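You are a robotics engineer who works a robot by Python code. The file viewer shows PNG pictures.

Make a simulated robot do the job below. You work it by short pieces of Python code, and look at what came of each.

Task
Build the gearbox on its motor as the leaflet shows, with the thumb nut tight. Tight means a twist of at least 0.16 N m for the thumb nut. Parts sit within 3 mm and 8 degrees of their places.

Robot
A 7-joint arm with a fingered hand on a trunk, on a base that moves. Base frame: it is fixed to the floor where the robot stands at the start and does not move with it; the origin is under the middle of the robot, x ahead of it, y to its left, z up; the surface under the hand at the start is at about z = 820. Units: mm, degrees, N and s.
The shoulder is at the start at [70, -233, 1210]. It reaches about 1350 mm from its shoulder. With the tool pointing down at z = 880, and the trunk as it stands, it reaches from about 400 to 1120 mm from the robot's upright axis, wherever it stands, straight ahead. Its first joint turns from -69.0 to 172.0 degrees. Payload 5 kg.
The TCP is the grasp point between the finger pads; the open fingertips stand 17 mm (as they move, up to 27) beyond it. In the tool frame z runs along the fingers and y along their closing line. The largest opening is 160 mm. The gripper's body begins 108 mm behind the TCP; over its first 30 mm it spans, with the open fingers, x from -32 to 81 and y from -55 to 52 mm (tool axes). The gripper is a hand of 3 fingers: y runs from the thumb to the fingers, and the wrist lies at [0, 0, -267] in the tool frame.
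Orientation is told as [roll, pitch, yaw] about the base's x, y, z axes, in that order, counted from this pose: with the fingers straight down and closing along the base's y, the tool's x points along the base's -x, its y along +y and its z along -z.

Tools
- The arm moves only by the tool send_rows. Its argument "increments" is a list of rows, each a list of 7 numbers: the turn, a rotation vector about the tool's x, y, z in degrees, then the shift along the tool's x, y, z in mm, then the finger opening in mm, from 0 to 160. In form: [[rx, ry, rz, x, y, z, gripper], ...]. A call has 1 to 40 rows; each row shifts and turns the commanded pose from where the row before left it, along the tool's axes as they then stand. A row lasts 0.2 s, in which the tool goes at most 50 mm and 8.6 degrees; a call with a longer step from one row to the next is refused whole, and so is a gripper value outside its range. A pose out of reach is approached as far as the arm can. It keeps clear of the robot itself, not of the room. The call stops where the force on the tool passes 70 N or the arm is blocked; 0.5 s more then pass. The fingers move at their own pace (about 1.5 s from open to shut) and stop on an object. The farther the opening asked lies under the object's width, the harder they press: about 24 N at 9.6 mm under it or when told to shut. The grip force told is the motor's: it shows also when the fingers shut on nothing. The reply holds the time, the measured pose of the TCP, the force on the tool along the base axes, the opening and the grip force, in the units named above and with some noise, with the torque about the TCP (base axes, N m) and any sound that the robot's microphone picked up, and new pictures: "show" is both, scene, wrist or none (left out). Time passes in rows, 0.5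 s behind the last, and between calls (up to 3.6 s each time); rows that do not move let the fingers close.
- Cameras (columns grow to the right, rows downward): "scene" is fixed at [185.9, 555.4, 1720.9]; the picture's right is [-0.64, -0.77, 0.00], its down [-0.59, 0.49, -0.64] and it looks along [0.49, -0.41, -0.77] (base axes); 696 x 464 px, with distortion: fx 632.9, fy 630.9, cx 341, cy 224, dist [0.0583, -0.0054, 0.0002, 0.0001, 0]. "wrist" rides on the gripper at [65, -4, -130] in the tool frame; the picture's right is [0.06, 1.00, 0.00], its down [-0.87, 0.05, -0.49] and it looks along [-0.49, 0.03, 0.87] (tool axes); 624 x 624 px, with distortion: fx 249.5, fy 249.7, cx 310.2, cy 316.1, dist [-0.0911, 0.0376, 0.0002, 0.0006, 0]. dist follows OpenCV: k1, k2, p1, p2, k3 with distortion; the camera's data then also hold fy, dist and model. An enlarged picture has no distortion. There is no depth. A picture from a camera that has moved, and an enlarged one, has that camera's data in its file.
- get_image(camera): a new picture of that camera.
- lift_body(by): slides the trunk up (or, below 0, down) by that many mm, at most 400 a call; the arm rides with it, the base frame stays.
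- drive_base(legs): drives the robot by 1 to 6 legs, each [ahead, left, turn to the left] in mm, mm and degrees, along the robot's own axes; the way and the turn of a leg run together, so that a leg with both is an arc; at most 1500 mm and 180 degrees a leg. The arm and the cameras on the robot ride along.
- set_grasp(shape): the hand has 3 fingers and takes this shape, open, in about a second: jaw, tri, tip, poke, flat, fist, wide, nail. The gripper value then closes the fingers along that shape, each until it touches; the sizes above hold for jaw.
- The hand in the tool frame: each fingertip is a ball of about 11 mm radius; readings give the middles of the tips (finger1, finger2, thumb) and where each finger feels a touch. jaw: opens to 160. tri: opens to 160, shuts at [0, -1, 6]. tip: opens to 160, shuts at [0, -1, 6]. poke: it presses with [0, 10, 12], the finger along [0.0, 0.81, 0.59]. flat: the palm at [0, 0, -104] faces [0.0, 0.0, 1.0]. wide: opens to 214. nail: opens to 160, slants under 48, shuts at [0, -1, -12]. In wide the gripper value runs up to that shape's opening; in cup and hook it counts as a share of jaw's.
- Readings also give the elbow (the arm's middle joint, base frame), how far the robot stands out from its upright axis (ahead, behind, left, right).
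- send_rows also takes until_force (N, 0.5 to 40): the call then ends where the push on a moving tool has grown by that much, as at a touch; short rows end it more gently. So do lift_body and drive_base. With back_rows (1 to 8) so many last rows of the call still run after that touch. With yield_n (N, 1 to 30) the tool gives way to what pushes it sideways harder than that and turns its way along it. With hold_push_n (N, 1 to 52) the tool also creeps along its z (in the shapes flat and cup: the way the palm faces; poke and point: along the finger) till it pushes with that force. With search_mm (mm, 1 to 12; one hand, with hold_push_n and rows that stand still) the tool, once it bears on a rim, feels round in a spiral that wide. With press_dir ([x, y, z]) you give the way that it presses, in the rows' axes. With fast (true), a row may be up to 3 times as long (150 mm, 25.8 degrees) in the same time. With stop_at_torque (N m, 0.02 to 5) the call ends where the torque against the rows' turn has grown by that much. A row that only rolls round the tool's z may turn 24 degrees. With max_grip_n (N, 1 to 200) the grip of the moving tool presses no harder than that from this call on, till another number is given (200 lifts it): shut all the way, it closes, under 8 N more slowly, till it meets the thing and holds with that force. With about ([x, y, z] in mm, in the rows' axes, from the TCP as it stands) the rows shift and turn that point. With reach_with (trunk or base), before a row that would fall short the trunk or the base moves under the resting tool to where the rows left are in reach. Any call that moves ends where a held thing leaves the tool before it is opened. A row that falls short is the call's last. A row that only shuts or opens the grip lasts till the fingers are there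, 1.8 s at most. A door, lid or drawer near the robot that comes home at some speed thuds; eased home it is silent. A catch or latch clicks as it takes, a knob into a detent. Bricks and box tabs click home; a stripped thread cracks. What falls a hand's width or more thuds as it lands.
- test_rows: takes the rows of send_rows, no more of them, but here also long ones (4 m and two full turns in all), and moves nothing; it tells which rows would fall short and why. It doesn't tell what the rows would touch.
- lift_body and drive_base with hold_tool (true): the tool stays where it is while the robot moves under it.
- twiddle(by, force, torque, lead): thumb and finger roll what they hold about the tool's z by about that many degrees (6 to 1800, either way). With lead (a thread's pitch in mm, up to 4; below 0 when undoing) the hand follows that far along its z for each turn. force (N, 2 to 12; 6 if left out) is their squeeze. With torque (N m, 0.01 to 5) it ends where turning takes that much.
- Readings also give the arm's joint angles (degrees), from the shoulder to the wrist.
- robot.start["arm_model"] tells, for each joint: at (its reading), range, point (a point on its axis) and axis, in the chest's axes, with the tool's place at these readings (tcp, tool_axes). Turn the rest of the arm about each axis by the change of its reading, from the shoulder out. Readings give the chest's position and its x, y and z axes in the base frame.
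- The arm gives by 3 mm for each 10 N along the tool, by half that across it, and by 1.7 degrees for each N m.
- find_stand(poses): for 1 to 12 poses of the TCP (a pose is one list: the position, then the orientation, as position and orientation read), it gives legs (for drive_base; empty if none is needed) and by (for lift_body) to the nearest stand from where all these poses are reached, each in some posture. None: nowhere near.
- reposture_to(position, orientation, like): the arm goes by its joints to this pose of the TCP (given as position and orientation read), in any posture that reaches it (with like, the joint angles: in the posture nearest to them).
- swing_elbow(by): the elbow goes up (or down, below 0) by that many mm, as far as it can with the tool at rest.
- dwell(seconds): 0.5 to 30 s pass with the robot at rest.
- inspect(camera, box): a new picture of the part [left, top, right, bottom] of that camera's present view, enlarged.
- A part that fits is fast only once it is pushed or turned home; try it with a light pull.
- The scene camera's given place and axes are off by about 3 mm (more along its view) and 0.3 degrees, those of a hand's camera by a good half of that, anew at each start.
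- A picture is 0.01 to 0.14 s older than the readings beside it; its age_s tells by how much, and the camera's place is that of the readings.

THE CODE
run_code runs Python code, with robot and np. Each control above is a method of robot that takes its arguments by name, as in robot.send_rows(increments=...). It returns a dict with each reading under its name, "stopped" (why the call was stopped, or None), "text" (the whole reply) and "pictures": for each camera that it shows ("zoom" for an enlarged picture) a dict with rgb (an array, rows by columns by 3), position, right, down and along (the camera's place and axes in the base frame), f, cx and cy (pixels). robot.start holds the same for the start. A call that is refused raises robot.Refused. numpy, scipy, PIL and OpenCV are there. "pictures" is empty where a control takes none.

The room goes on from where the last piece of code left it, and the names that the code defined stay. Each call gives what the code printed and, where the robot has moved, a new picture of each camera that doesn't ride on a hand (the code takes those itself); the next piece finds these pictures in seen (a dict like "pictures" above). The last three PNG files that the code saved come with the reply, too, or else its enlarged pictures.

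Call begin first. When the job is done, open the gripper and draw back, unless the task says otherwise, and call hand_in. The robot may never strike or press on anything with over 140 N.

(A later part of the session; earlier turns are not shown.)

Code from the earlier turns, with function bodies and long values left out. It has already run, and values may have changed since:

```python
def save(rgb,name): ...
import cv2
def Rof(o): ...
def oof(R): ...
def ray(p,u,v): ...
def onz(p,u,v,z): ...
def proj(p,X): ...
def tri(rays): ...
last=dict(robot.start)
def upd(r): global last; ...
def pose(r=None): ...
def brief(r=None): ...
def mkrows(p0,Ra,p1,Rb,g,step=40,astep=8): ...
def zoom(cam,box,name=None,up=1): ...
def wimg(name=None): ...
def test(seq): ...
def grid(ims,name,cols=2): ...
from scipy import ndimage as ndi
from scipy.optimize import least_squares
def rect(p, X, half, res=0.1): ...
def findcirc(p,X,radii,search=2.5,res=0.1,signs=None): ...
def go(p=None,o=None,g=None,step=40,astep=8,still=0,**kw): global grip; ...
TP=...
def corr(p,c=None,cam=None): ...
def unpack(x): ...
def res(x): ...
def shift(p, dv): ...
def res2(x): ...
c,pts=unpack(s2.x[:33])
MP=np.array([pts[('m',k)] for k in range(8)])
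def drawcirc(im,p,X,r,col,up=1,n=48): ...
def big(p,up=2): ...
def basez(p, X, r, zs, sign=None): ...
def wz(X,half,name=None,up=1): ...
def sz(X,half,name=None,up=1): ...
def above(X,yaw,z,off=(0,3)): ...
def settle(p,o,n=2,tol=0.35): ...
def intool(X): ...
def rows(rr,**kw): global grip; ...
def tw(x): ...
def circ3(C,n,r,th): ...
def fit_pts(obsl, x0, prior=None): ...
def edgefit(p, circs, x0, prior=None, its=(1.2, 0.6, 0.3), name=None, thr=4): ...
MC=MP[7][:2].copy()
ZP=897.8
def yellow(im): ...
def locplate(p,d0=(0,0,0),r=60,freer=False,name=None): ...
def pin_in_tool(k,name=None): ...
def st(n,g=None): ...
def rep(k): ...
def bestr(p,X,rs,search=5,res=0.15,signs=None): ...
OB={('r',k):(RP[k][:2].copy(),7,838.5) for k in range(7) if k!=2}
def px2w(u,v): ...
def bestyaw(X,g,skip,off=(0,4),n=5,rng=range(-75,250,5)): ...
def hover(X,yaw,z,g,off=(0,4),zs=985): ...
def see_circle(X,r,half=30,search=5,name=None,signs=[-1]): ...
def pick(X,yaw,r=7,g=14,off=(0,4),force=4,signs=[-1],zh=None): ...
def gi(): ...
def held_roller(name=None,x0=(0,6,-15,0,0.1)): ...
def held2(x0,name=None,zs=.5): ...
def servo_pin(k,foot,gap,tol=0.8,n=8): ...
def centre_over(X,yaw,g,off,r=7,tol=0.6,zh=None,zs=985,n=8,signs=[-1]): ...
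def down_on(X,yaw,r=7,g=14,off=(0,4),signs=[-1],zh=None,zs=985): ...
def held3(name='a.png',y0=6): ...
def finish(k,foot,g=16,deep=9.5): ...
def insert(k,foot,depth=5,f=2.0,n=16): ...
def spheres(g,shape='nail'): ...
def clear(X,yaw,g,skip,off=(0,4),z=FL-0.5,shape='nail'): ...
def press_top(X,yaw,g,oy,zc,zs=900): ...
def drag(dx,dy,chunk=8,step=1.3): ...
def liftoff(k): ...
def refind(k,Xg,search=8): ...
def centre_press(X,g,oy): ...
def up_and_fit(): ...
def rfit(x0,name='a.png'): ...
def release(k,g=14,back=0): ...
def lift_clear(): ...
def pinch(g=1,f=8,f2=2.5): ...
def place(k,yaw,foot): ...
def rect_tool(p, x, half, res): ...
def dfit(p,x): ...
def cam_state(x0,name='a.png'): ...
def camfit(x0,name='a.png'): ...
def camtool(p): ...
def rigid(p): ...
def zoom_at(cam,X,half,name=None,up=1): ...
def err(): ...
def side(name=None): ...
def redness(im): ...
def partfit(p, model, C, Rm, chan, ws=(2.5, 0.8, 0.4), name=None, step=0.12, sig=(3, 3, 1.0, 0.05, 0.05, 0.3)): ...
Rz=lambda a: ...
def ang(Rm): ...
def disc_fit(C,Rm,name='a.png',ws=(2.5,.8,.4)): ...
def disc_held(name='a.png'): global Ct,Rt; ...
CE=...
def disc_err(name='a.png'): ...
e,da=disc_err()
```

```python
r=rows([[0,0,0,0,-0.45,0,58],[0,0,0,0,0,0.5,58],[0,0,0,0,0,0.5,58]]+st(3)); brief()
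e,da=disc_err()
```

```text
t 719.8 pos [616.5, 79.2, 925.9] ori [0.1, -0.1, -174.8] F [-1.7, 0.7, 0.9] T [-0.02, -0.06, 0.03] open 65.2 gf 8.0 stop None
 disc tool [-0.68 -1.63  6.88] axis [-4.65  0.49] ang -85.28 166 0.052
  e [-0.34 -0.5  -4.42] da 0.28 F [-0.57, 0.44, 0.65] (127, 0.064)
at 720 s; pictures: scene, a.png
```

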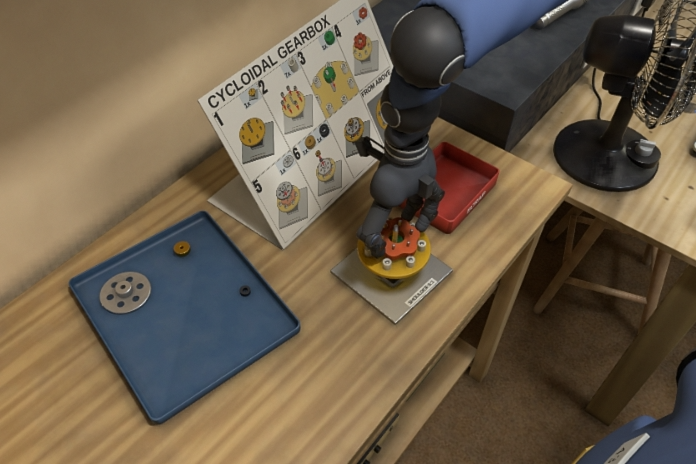

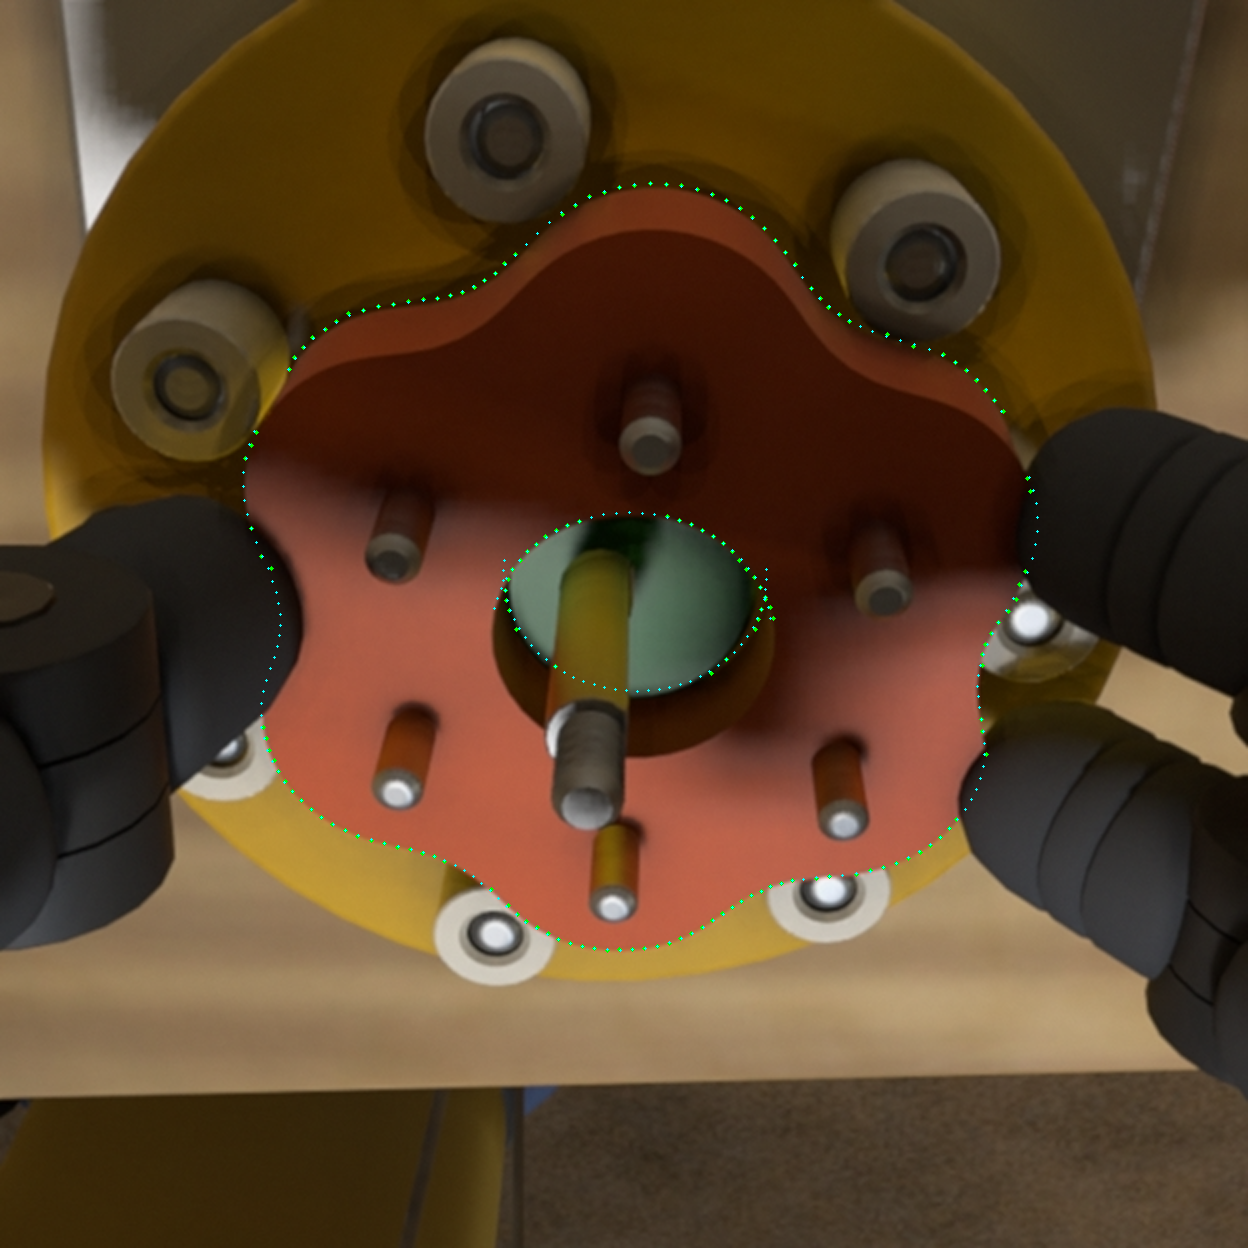

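```python
print(MP)
for k in range(7): print(k, intool(np.r_[MP[k][:2],ZP+14]).round(1))
sz(np.r_[MC[:2],915],70,'s.png')
wz(np.r_[MP[6][:2],ZP+14],16,'w1.png')
wz(np.r_[MP[0][:2],ZP+14],16,'w2.png')
```

```text
[[572.47  88.37 910.94]
 [593.14 120.17 910.94]
 [630.89 123.84 910.94]
 [657.3   96.61 910.94]
 [652.47  58.98 910.94]
 [620.05  39.3  910.94]
 [584.44  52.38 910.94]
 [615.82  82.81 951.98]]
0 [-43.  -13.1  14.2]
1 [-19.5 -42.9  14.1]
2 [ 18.4 -43.2  14. ]
3 [ 42.2 -13.7  14. ]
4 [34.  23.4 14.1]
5 [-0.1 40.  14.2]
6 [-34.3  23.8  14.2]
at 720 s; pictures: s.png, w1.png, w2.png
```

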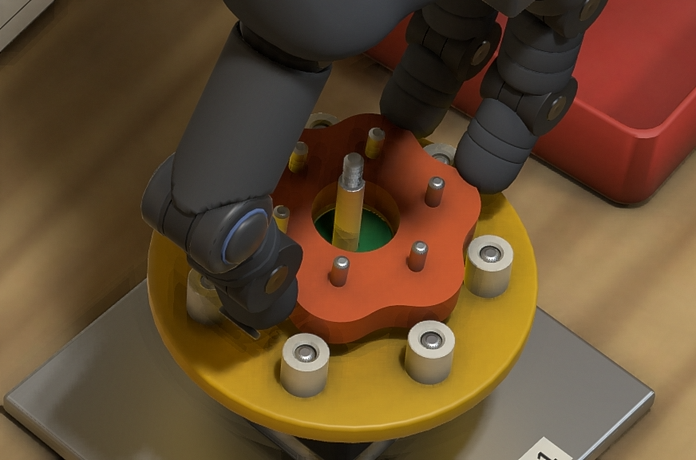

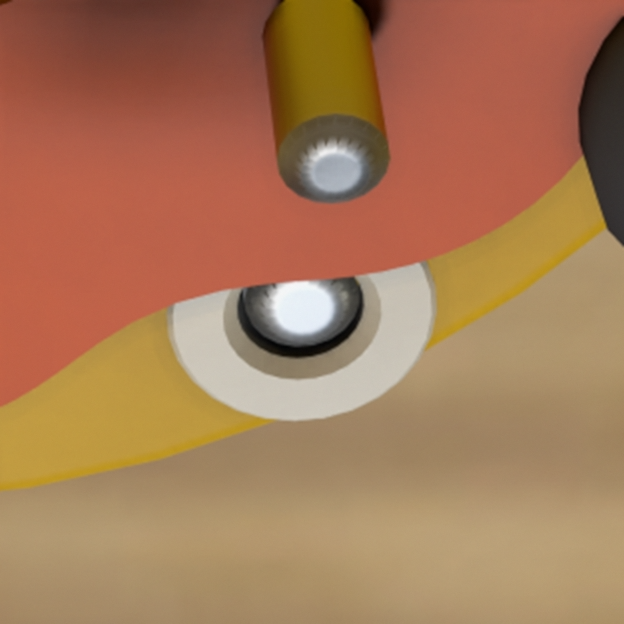

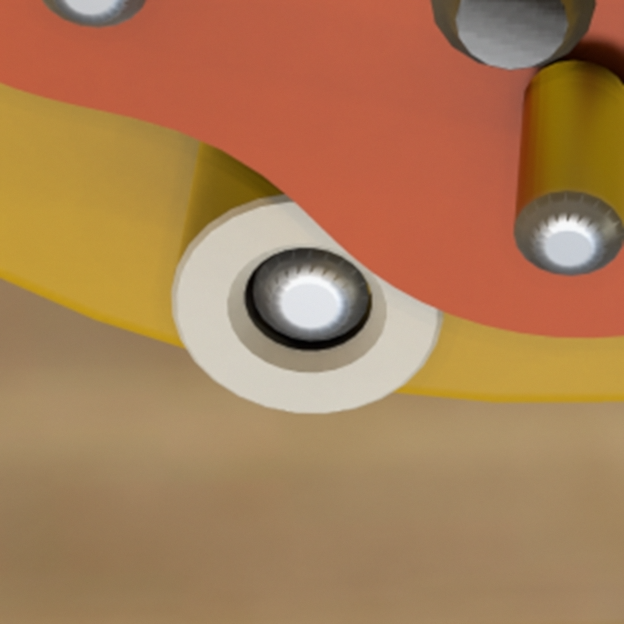

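```python
wz(np.r_[MP[2][:2],ZP+14],14,'w1.png')
wz(np.r_[MP[3][:2],ZP+14],14,'w2.png')
wz(np.r_[MP[4][:2],ZP+14],14,'w3.png')
print(last['text'])
```

```text
time_s: 719.8
position: [616.5, 79.2, 925.9]
orientation: [0.1, -0.1, -174.8]
contact_force: [-1.7, 0.7, 0.9]
mean force: [-0.57, 0.44, 0.65]
torque: [-0.02, -0.06, 0.03]
opening: 65.2
gripper_force: 8.0
shape: tip
fingertips: [[15.3, 43.0, 5.7], [-15.4, 42.9, 8.2], [1.1, -44.4, 5.0]]
touch: [[12.4, 35.2, 5.5], [-14.0, 34.7, 6.5], [0.7, -35.8, 7.0]]
joint angles: [130.3, 52.0, -129.9, 135.4, -69.1, 11.9, -95.5]
elbow: [524.0, -307.2, 1430.0]
joints allow a turn about the tool's z of: [260.0, -70.0]
trunk travel left (down, up): [-601.0, 339.0]
robot x, y, heading: [16.2, 252.0, 12.6]
stands out: [635.0, 280.0, 280.0, 759.0]
chest position: [24.9, 247.9, 1210.1]
chest axes: [[0.9759, 0.218, -0.0033], [-0.218, 0.9759, 0.0045], [0.0042, -0.0037, 1.0]]
at 720 s; pictures: w1.png, w2.png, w3.png
```

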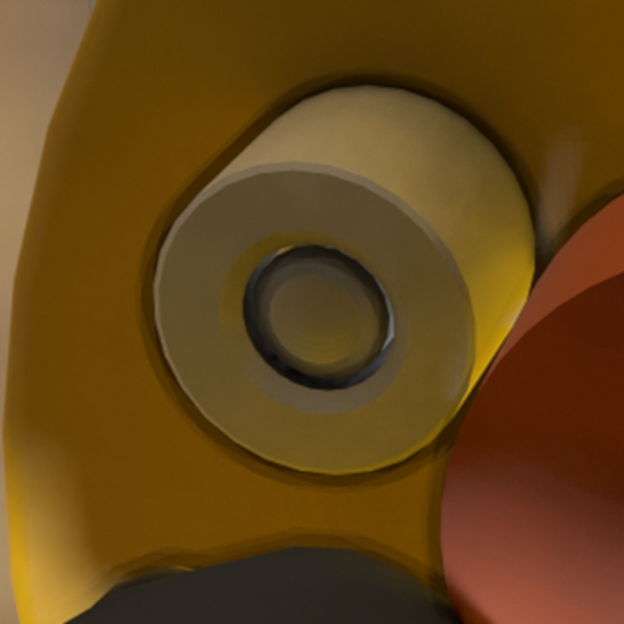

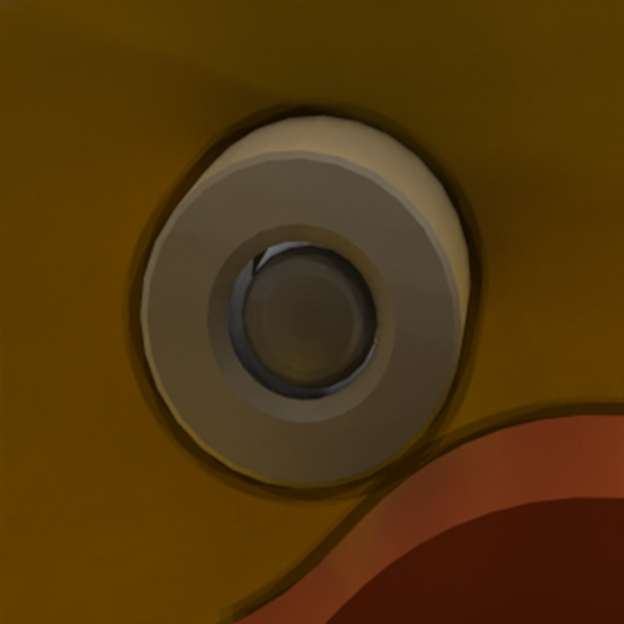

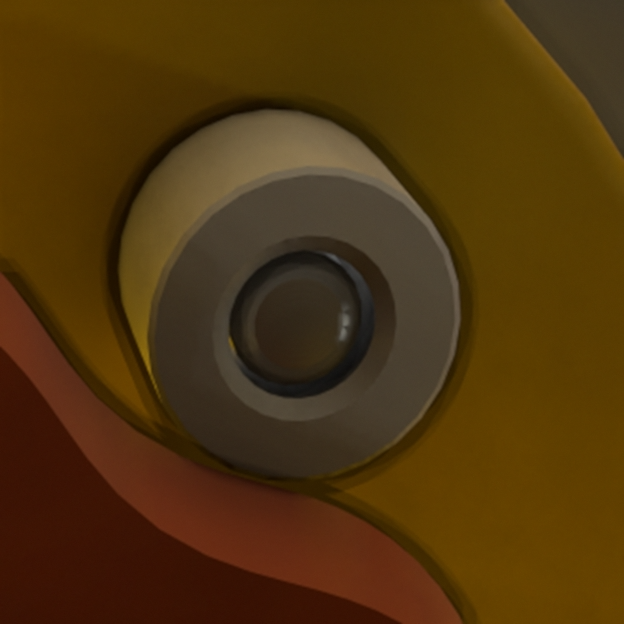

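```python
r=rows([[0,0,0,-0.2,-0.35,0,58],[0,0,0,-0.2,-0.3,0,58]]+[[0,-0.75,0,0,0,0,58]]*3+st(3),about=[-0.6,-1.5,14]); brief()
e,da=disc_err()
```

```text
t 721.5 pos [616.0, 81.5, 927.1] ori [-0.1, -2.1, -174.7] F [0.3, 0.2, -0.5] T [0.0, 0.01, 0.01] open 65.2 gf 7.7 stop None
 disc tool [-0.55 -1.52  6.83] axis [-0.48  0.39] ang -85.13 159 0.058
  e [ 0.18  0.58 -3.64] da 0.13 F [-0.3, 0.0, -0.7] (121, 0.071)
at 722 s; pictures: scene, a.png
```

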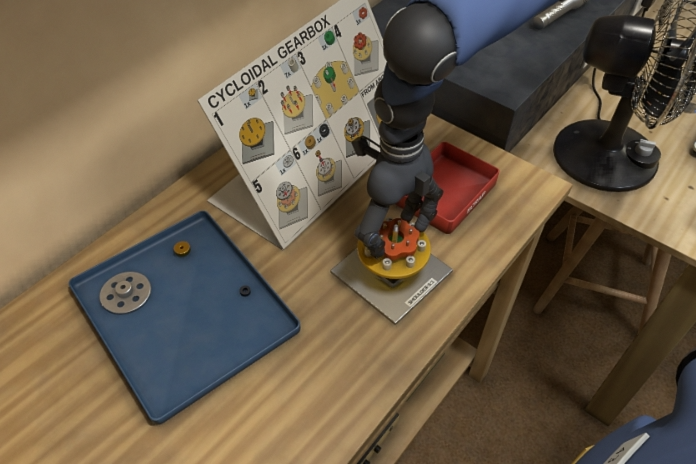

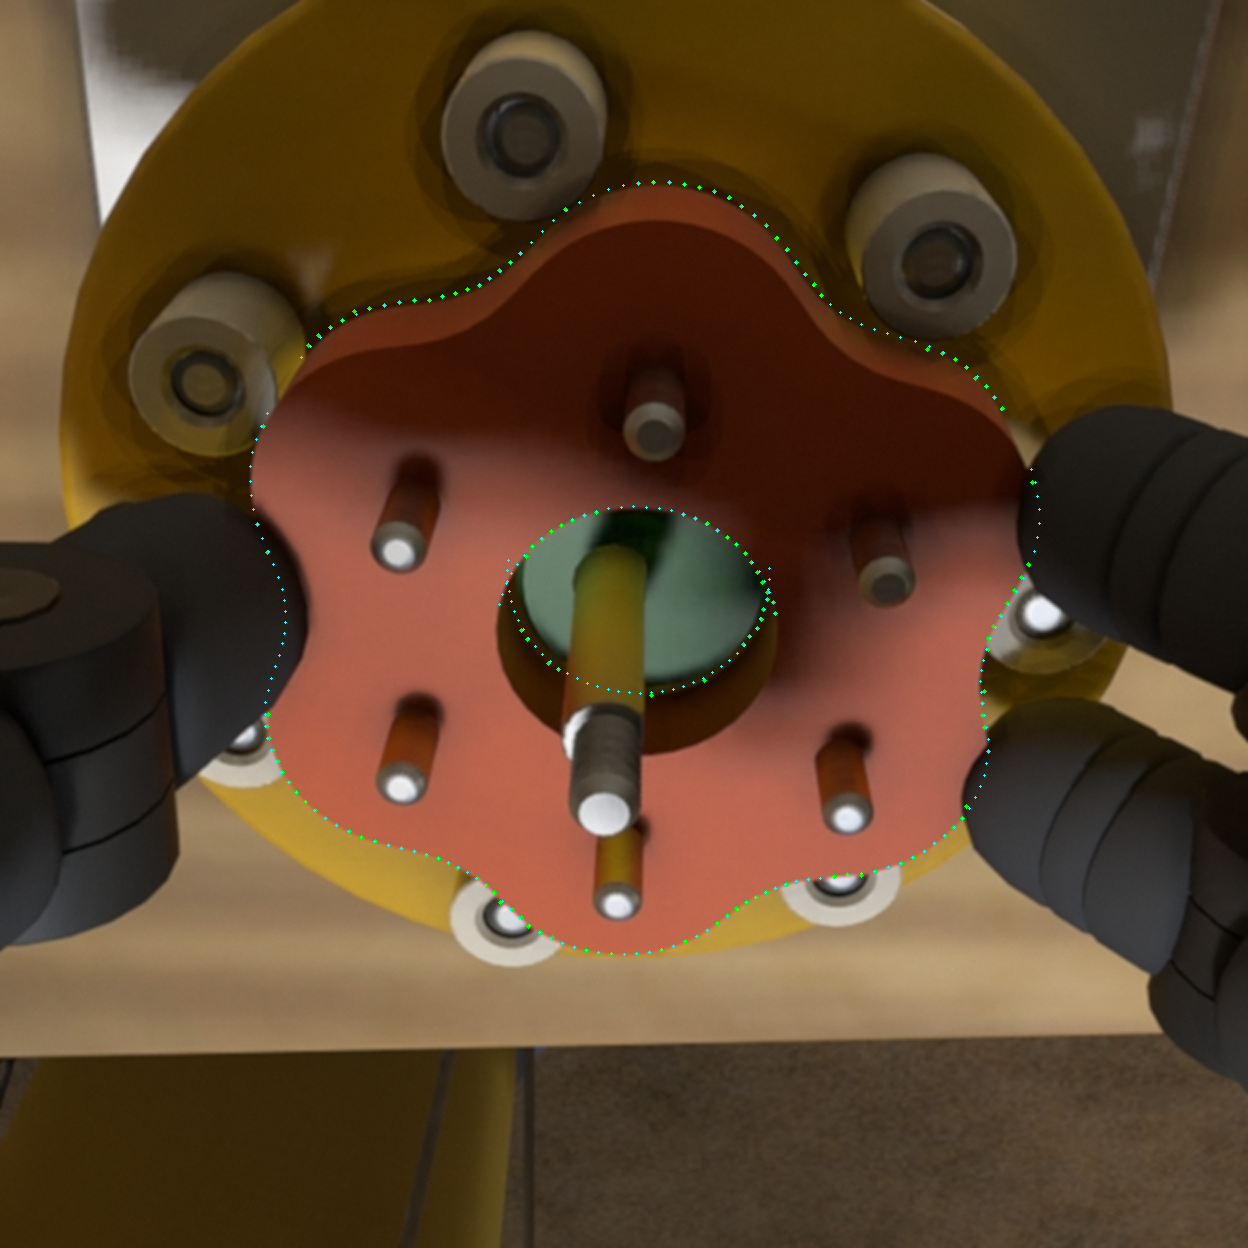

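```python
r=rows([[0,0,0,0,0.05,0.7,58]]*5,until_force=2.5); brief()
rows(st(3))
e,da=disc_err()
```

```text
t 722.8 pos [616.5, 79.7, 921.3] ori [-0.1, -2.1, -174.7] F [-0.2, 0.2, 0.4] T [0.0, 0.0, -0.01] open 65.2 gf 8.1 stop None
 disc tool [-0.5  -1.47  6.84] axis [-0.59  0.42] ang -85.02 148 0.045
  e [ 0.72  0.42 -8.14] da 0.02 F [0.42, -0.32, 0.06] (125, 0.069)
at 724 s; pictures: scene, a.png
```

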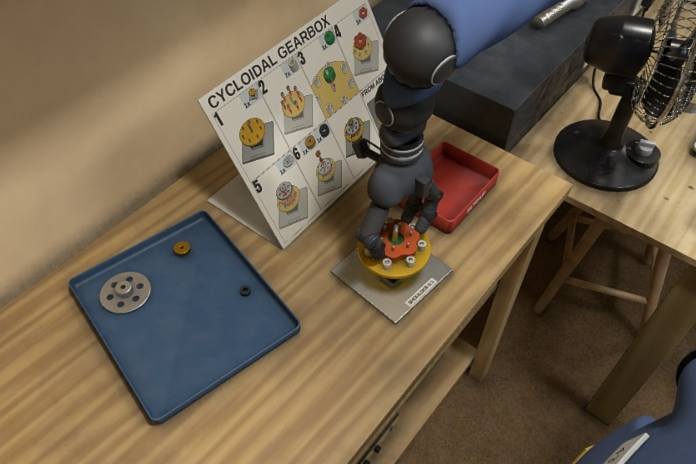

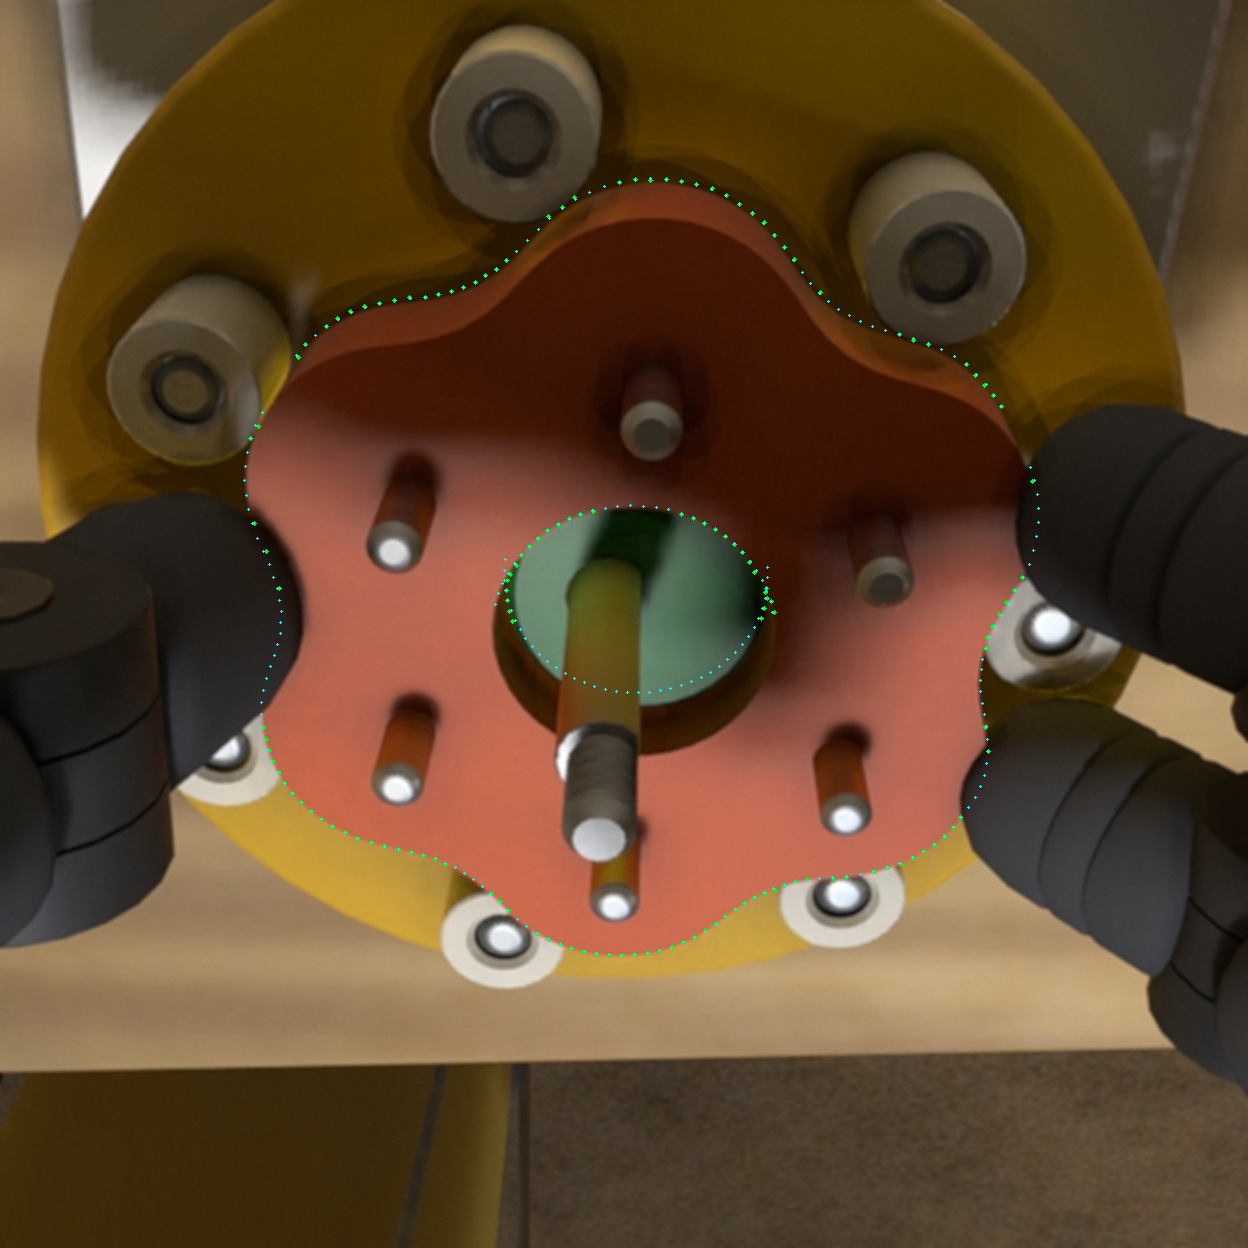

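```python
rows(st(4,72)); brief(); print(last['fingertips'],last['touch'],last.get('mean force'))
rows([[0,0,0,0,0,-2,72]]*3+[[0,0,0,0,0,-4,72]]*3+st(2),until_force=4); brief()
wz(np.r_[MC[:2],910],65,'w1.png',2); sz(np.r_[MC[:2],915],70,'s.png')
```

```text
t 724.9 pos [616.5, 79.8, 921.5] ori [-0.2, -2.1, -174.7] F [-0.2, -0.3, -0.3] T [-0.01, 0.0, -0.06] open 71.6 gf 0.1 stop None
Traceback (most recent call last):
  File "code124", line 1, in <module>
    rows(st(4,72)); brief(); print(last['fingertips'],last['touch'],last.get('mean force'))
                                                      ~~~~^^^^^^^^^
KeyError: 'touch'
at 725 s; pictures: scene
```

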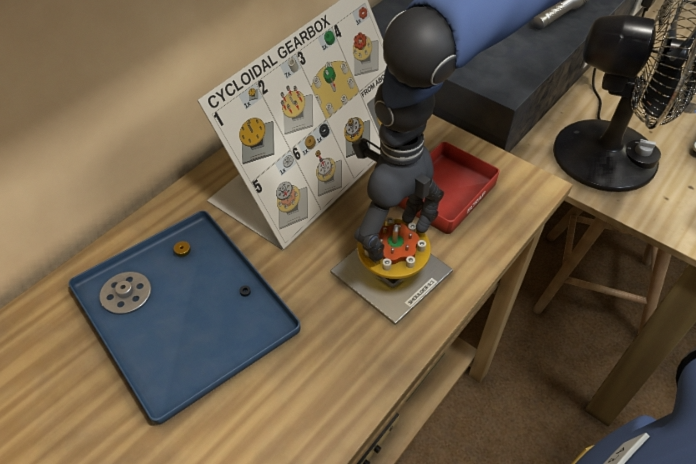

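```python
rows([[0,0,0,0,0,-2,72]]*3+[[0,0,0,0,0,-4,72]]*3+st(2),until_force=4); brief()
wz(np.r_[MC[:2],910],65,'w1.png',2); sz(np.r_[MC[:2],915],70,'s.png')
```

```text
t 726.7 pos [617.5, 81.0, 938.7] ori [-0.1, -2.1, -174.7] F [-0.1, -0.2, -0.4] T [-0.01, -0.04, 0.0] open 71.6 gf 0.0 stop None
at 727 s; pictures: scene, w1.png, s.png
```

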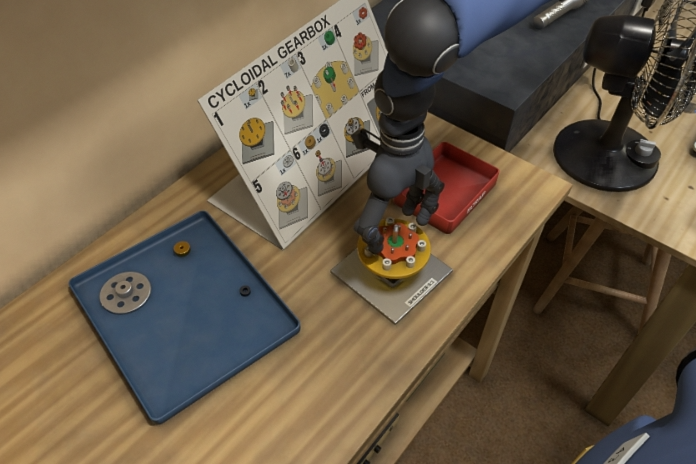

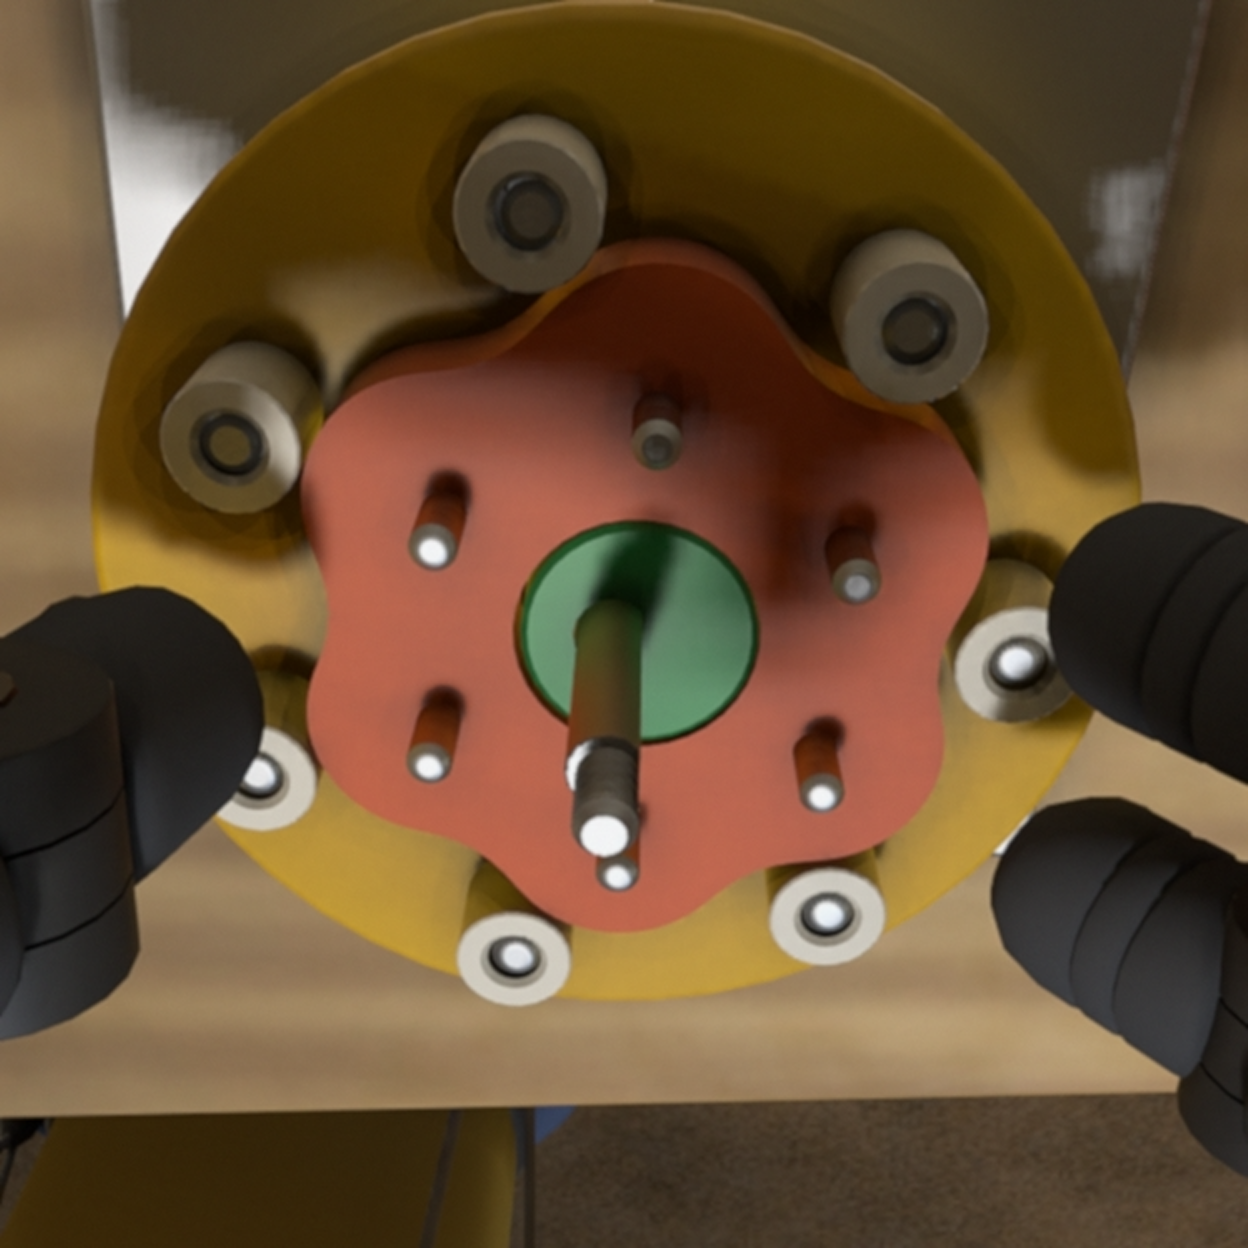

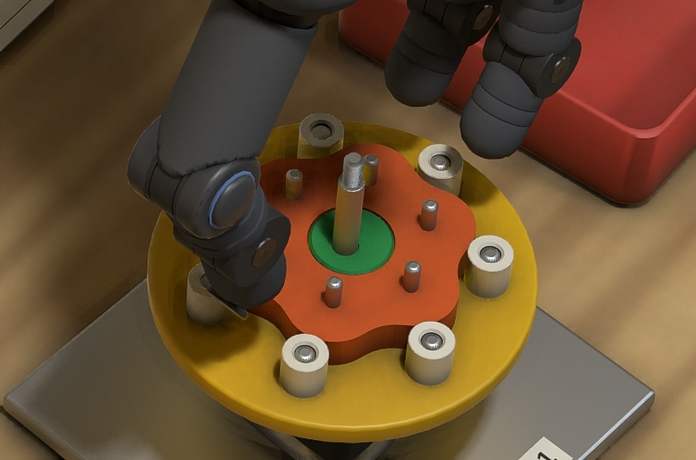

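```python
print(OB.keys())
C,Rm=disc_fit(np.r_[CE,ZP+12],Rz(275),'a.png');print(C,ang(Rm)); print(pin_in_tool(7))
```

```text
dict_keys(['nut', 'sp', 'disc', 'out', 'hub', ('dl', 0), ('dp', 0), ('dl', 1), ('dp', 1), ('dl', 2), ('dp', 2), ('dl', 3), ('dp', 3), ('dl', 4), ('dp', 4), ('dl', 5), ('dp', 5)])
 disc tool [-1.05 -1.56 30.85] axis [-0.93  0.14] ang -87.07 139 0.075
[615.18  82.4  907.91] -87.07485692525867
(array([ -2.14,  -4.2 , -11.98]), (array([-0.4 ,  2.2 , -1.22]), 138, 0.067))
at 727 s; pictures: a.png
```

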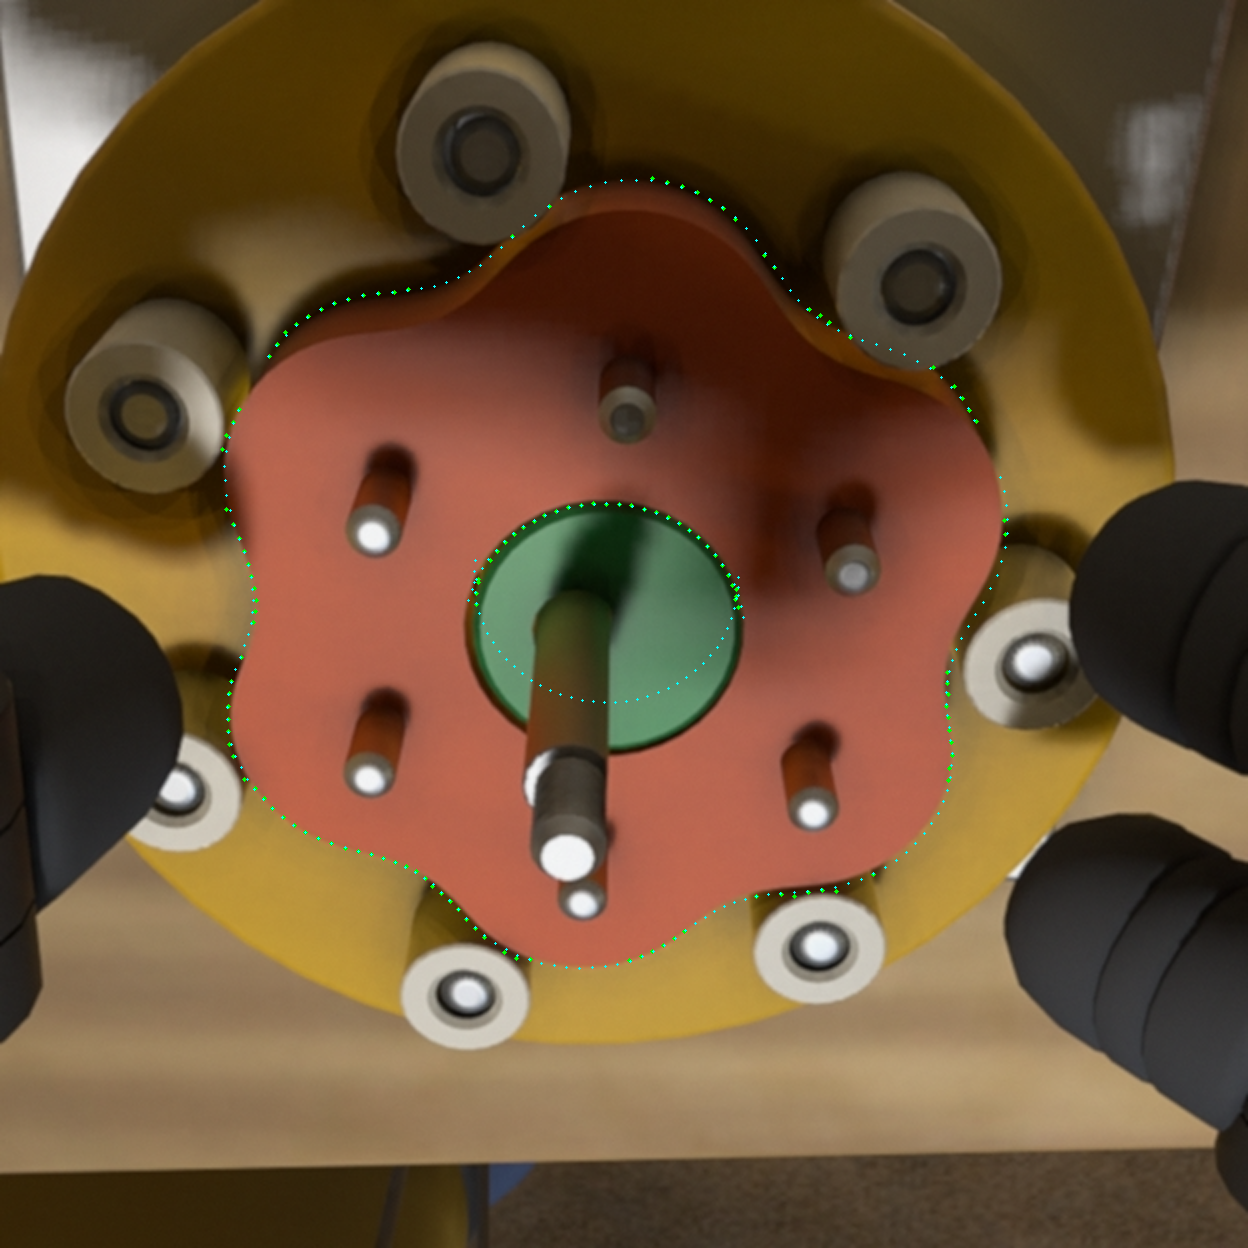

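```python
for k in list(OB):
    if k=='disc' or (isinstance(k,tuple) and k[0] in('dl','dp')): del OB[k]
print(OB)
lift_clear()
hover(np.r_[TP['out'][:2],846],185,930,72,(0,0),zs=1005); brief()
p=wz(np.r_[TP['out'][:2],832],55,'w1.png',2)
sz(np.r_[TP['out'][:2],832],55,'s.png')
r=robot.inspect(camera='scene',box=[220,110,400,250]); save(r['pictures']['zoom']['rgb'],'leaf.png')
```

```text
{'nut': (array([885.9, 335.4]), 14, 834.5), 'sp': (array([742.3, 299.6]), 9, 832.3), 'out': (array([868.5, 452.8]), 40, 831), 'hub': (array([868.5, 452.8]), 13, 846)}
t 729.1 pos [620.1, 80.0, 1023.1] ori [0.1, -2.5, -174.7] F [-0.5, 0.0, -0.3] T [0.04, 0.03, 0.0] open 71.6 gf 0.0 stop None
STOPPED stopped in row 11: the arm was blocked; the commanded pose is now the measured one
t 734.1 pos [867.7, 454.1, 929.0] ori [-0.2, 0.1, -174.8] F [-0.3, 0.0, 1.1] T [-0.01, 0.04, 0.0] open 71.7 gf 0.1 stop None
at 734 s; pictures: scene, w1.png, s.png, leaf.png
```

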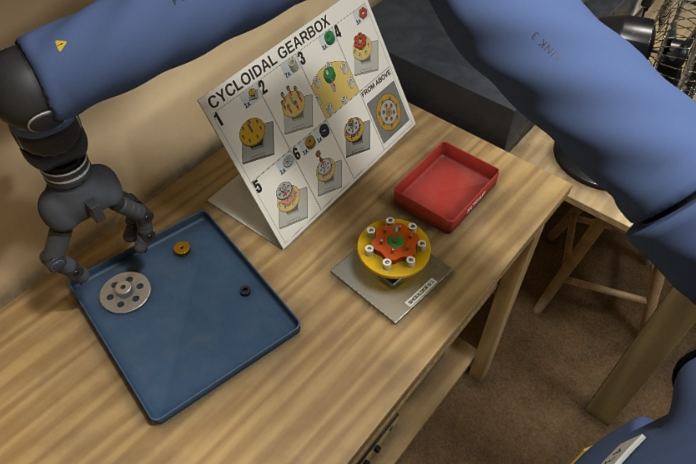

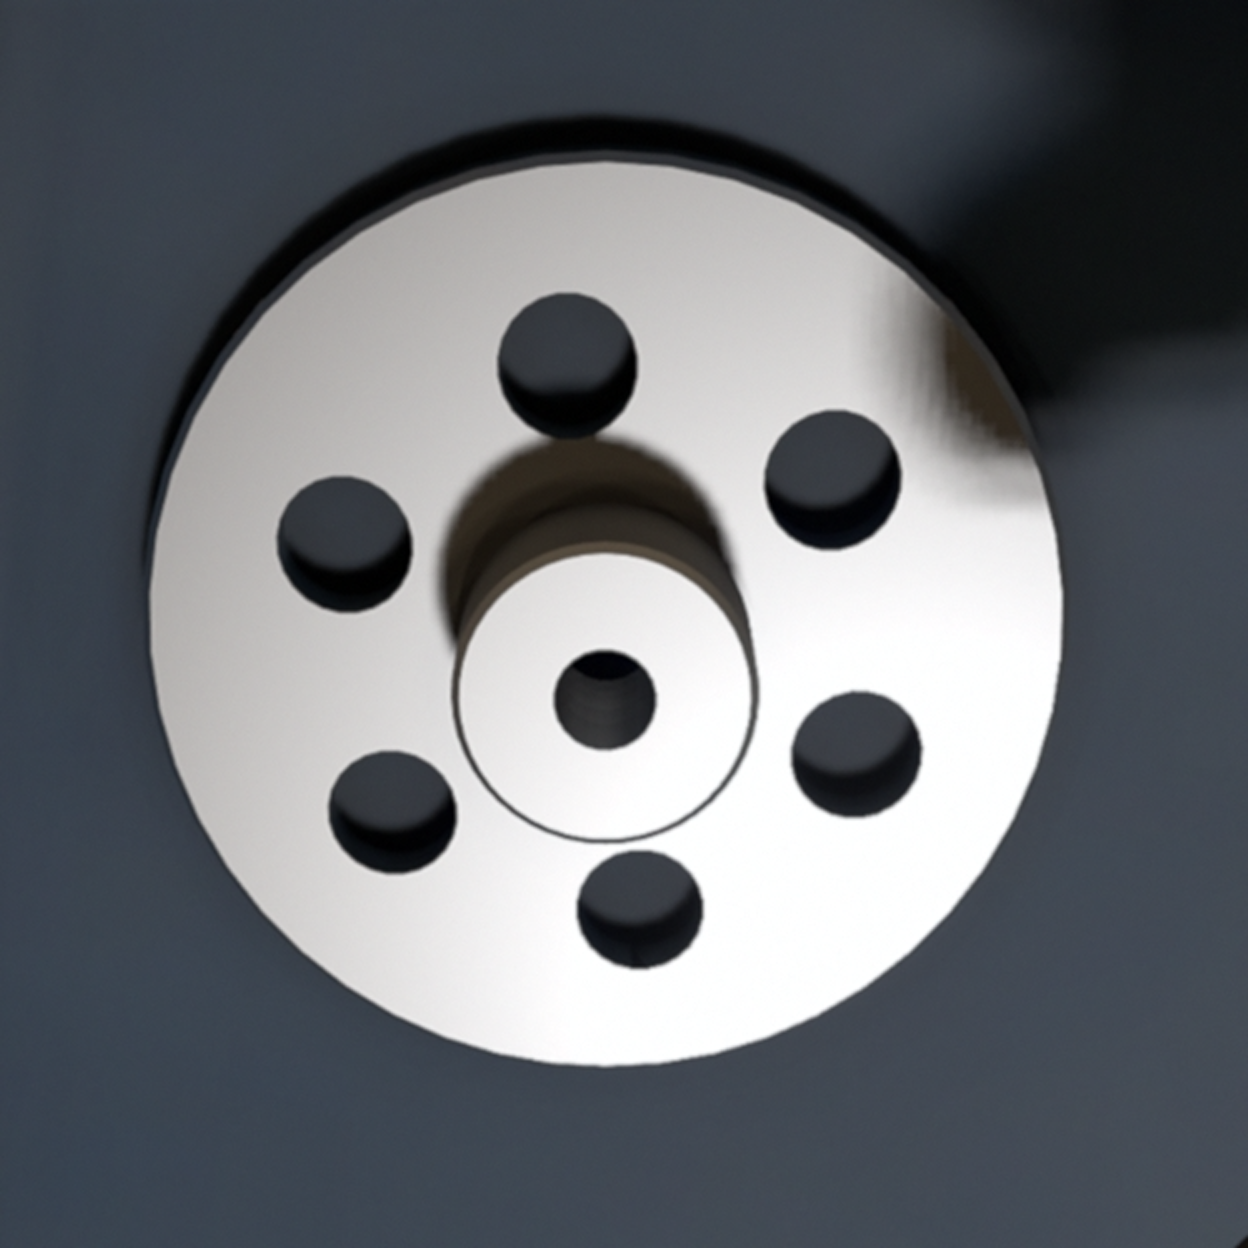

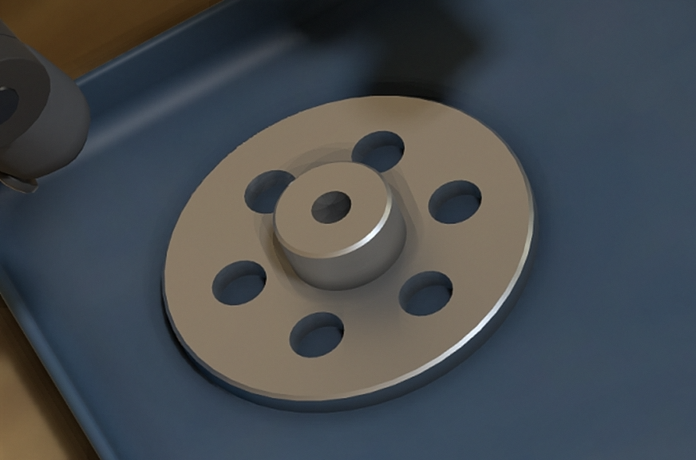

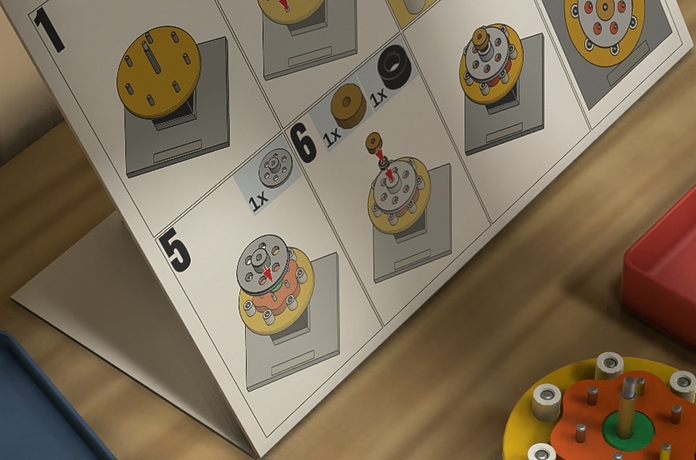

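```python
print(last['text'])
r=robot.get_image(camera='wrist'); save(r['pictures']['wrist']['rgb'],'w.png')
a=np.asarray(robot.start['pictures']['scene']['rgb']);b=np.asarray(robot.get_image(camera='scene')['pictures']['scene']['rgb'])
save(np.vstack([a,b]),'cmp.png')
```

```text
time_s: 734.1
position: [867.7, 454.1, 929.0]
orientation: [-0.2, 0.1, -174.8]
contact_force: [-0.3, 0.0, 1.1]
mean force: [0.29, 0.25, -0.21]
torque: [-0.01, 0.04, 0.0]
opening: 71.7
gripper_force: 0.1
shape: tip
fingertips: [[15.7, 46.2, 5.7], [-15.2, 45.9, 5.4], [-0.5, -47.0, 4.2]]
joint angles: [114.8, 9.7, -123.3, 81.8, -64.5, 27.8, -101.3]
elbow: [657.9, 89.6, 1425.3]
joints allow a turn about the tool's z of: [280.0, -80.0]
trunk travel left (down, up): [-600.0, 340.0]
robot x, y, heading: [16.2, 252.0, 12.6]
stands out: [961.0, 280.0, 280.0, 395.0]
chest position: [26.0, 250.6, 1210.7]
chest axes: [[0.9759, 0.2181, -0.0053], [-0.2181, 0.9759, 0.002], [0.0056, -0.0008, 1.0]]
stops so far: 1
at 734 s; pictures: w.png, cmp.png
```

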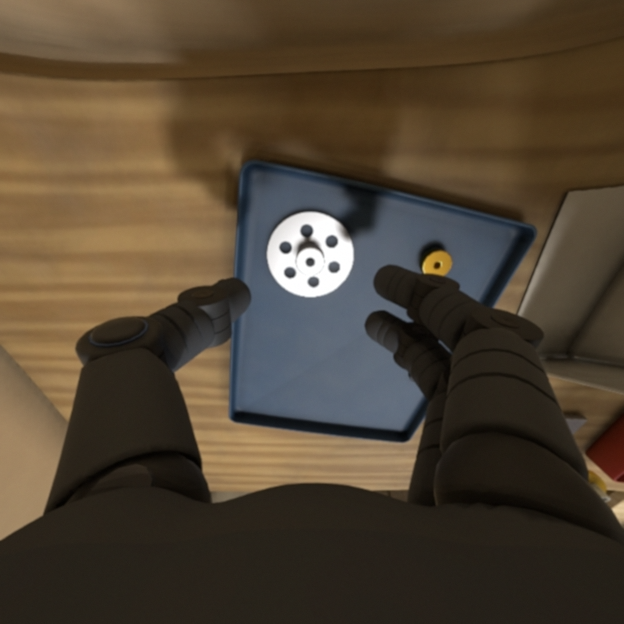

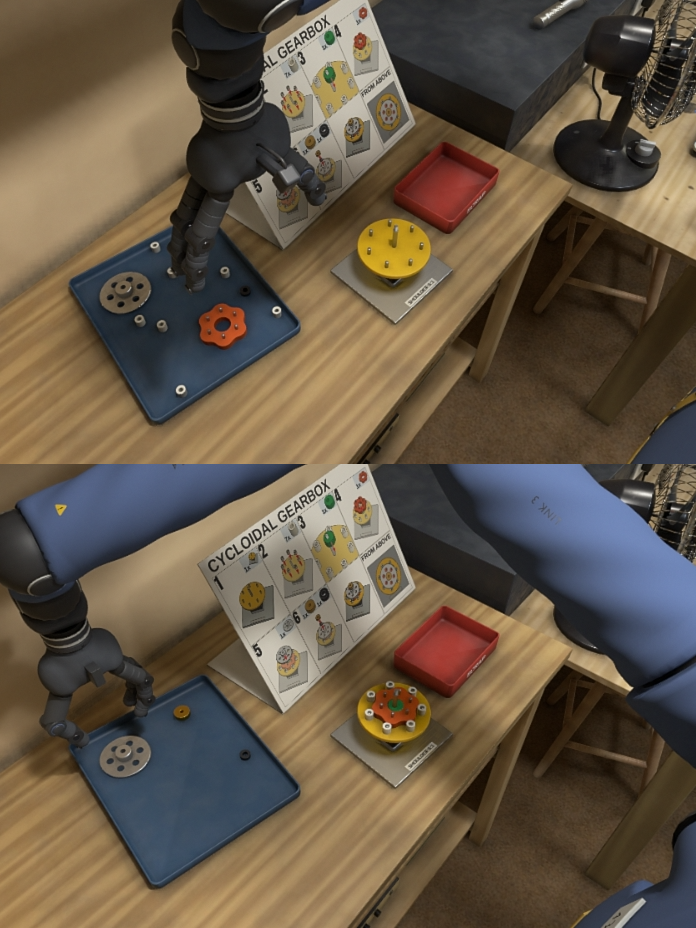

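```python
def bright(im): return ndi.gaussian_filter(np.asarray(im).astype(float).mean(2),0.8)/255
def outfit(ps,x0,name=None,ws=(2.5,.8,.4),free=None,thr=.03):
    # x: cx,cy,ztop(plate),ang,hubh,R,rh,rc,rhub,rb
    x=np.array(x0,float)
    def circs(x):
        cx,cy,z,a,hh,R,rh,rc,rhub,rb=x
        o=[((cx,cy,z),R,-1)]+[((cx+rc*np.cos(np.radians(a+60*k)),cy+rc*np.sin(np.radians(a+60*k)),z),rh,1) for k in range(6)]
        return o+[((cx,cy,z+hh),rhub,-1),((cx,cy,z+hh),rb,1)]
    th=np.radians(np.arange(0,360,8.));U=np.c_[np.cos(th),np.sin(th),0*th]
    for w in ws:
        E=[]
        for p in ps:
            Y=bright(p['rgb']);sc=np.linalg.norm(np.array(p['position'])-x[:3])/p['f']
            for i,(c,r,sg) in enumerate(circs(x)):
                uv=proj(p,np.array(c)+r*U);nn=(proj(p,np.array(c)+(r+.1)*U)-uv)*10;ss=np.arange(-w,w,.03)
                Q=uv[:,None]+nn[:,None]*ss[None,:,None];v=ndi.map_coordinates(Y,[Q[...,1],Q[...,0]],order=1,mode='nearest')
                g=np.gradient(v,axis=1)*sg;j=g.argmax(1);ok=(g.max(1)/.03*.3>thr)&(j>0)&(j<len(ss)-1)
                t=proj(p,np.array(c)+r*U+np.c_[-U[:,1],U[:,0],0*th]*.1)-uv;n=np.c_[t[:,1],-t[:,0]];n/=np.linalg.norm(n,axis=1)[:,None]
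                E.append((p,i,ok,Q[np.arange(len(j)),j],n,sc))
        fr=np.arange(10) if free is None else np.array(free)
        def f(y):
            xx=x.copy();xx[fr]=y;cs=circs(xx)
            return np.concatenate([(((proj(p,np.array(cs[i][0])+cs[i][1]*U)-q)*n).sum(1)*sc)[ok]/.08 for p,i,ok,q,n,sc in E])
        s=least_squares(f,x[fr],loss='cauchy');x[fr]=s.x
    if name:
        p=ps[0];o=big(p,2)
        for c,r,sg in circs(x):
            for a in proj(p,np.array(c)+r*U): cv2.circle(o,(int(a[0]*2+1),int(a[1]*2+1)),2,(255,0,0),-1)
        save(o,name)
    return x,np.median(np.abs(s.fun))*.08
pw=wz(np.r_[TP['out'][:2],832],55)
c=onz(pw,np.array([302.5,348.5]),846);print(c); h=onz(pw,np.array([283.5,182.5]),830);print(h,np.degrees(np.arctan2(*(h-c)[1::-1])),np.linalg.norm((h-c)[:2]))
xo,e=outfit([pw],[c[0],c[1],830,np.degrees(np.arctan2(*(h-c)[1::-1])),16,39.3,5.8,24,12.3,4.2],'a.png',free=[0,1,3,4,5,6,7,8,9]);print(xo,e)
```

```text
Traceback (most recent call last):
  File "code129", line 32, in <module>
    c=onz(pw,np.array([302.5,348.5]),846);print(c); h=onz(pw,np.array([283.5,182.5]),830);print(h,np.degrees(np.arctan2(*(h-c)[1::-1])),np.linalg.norm((h-c)[:2]))
TypeError: onz() missing 1 required positional argument: 'z'
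at 734 s; pictures: 1382_zoom.png
```

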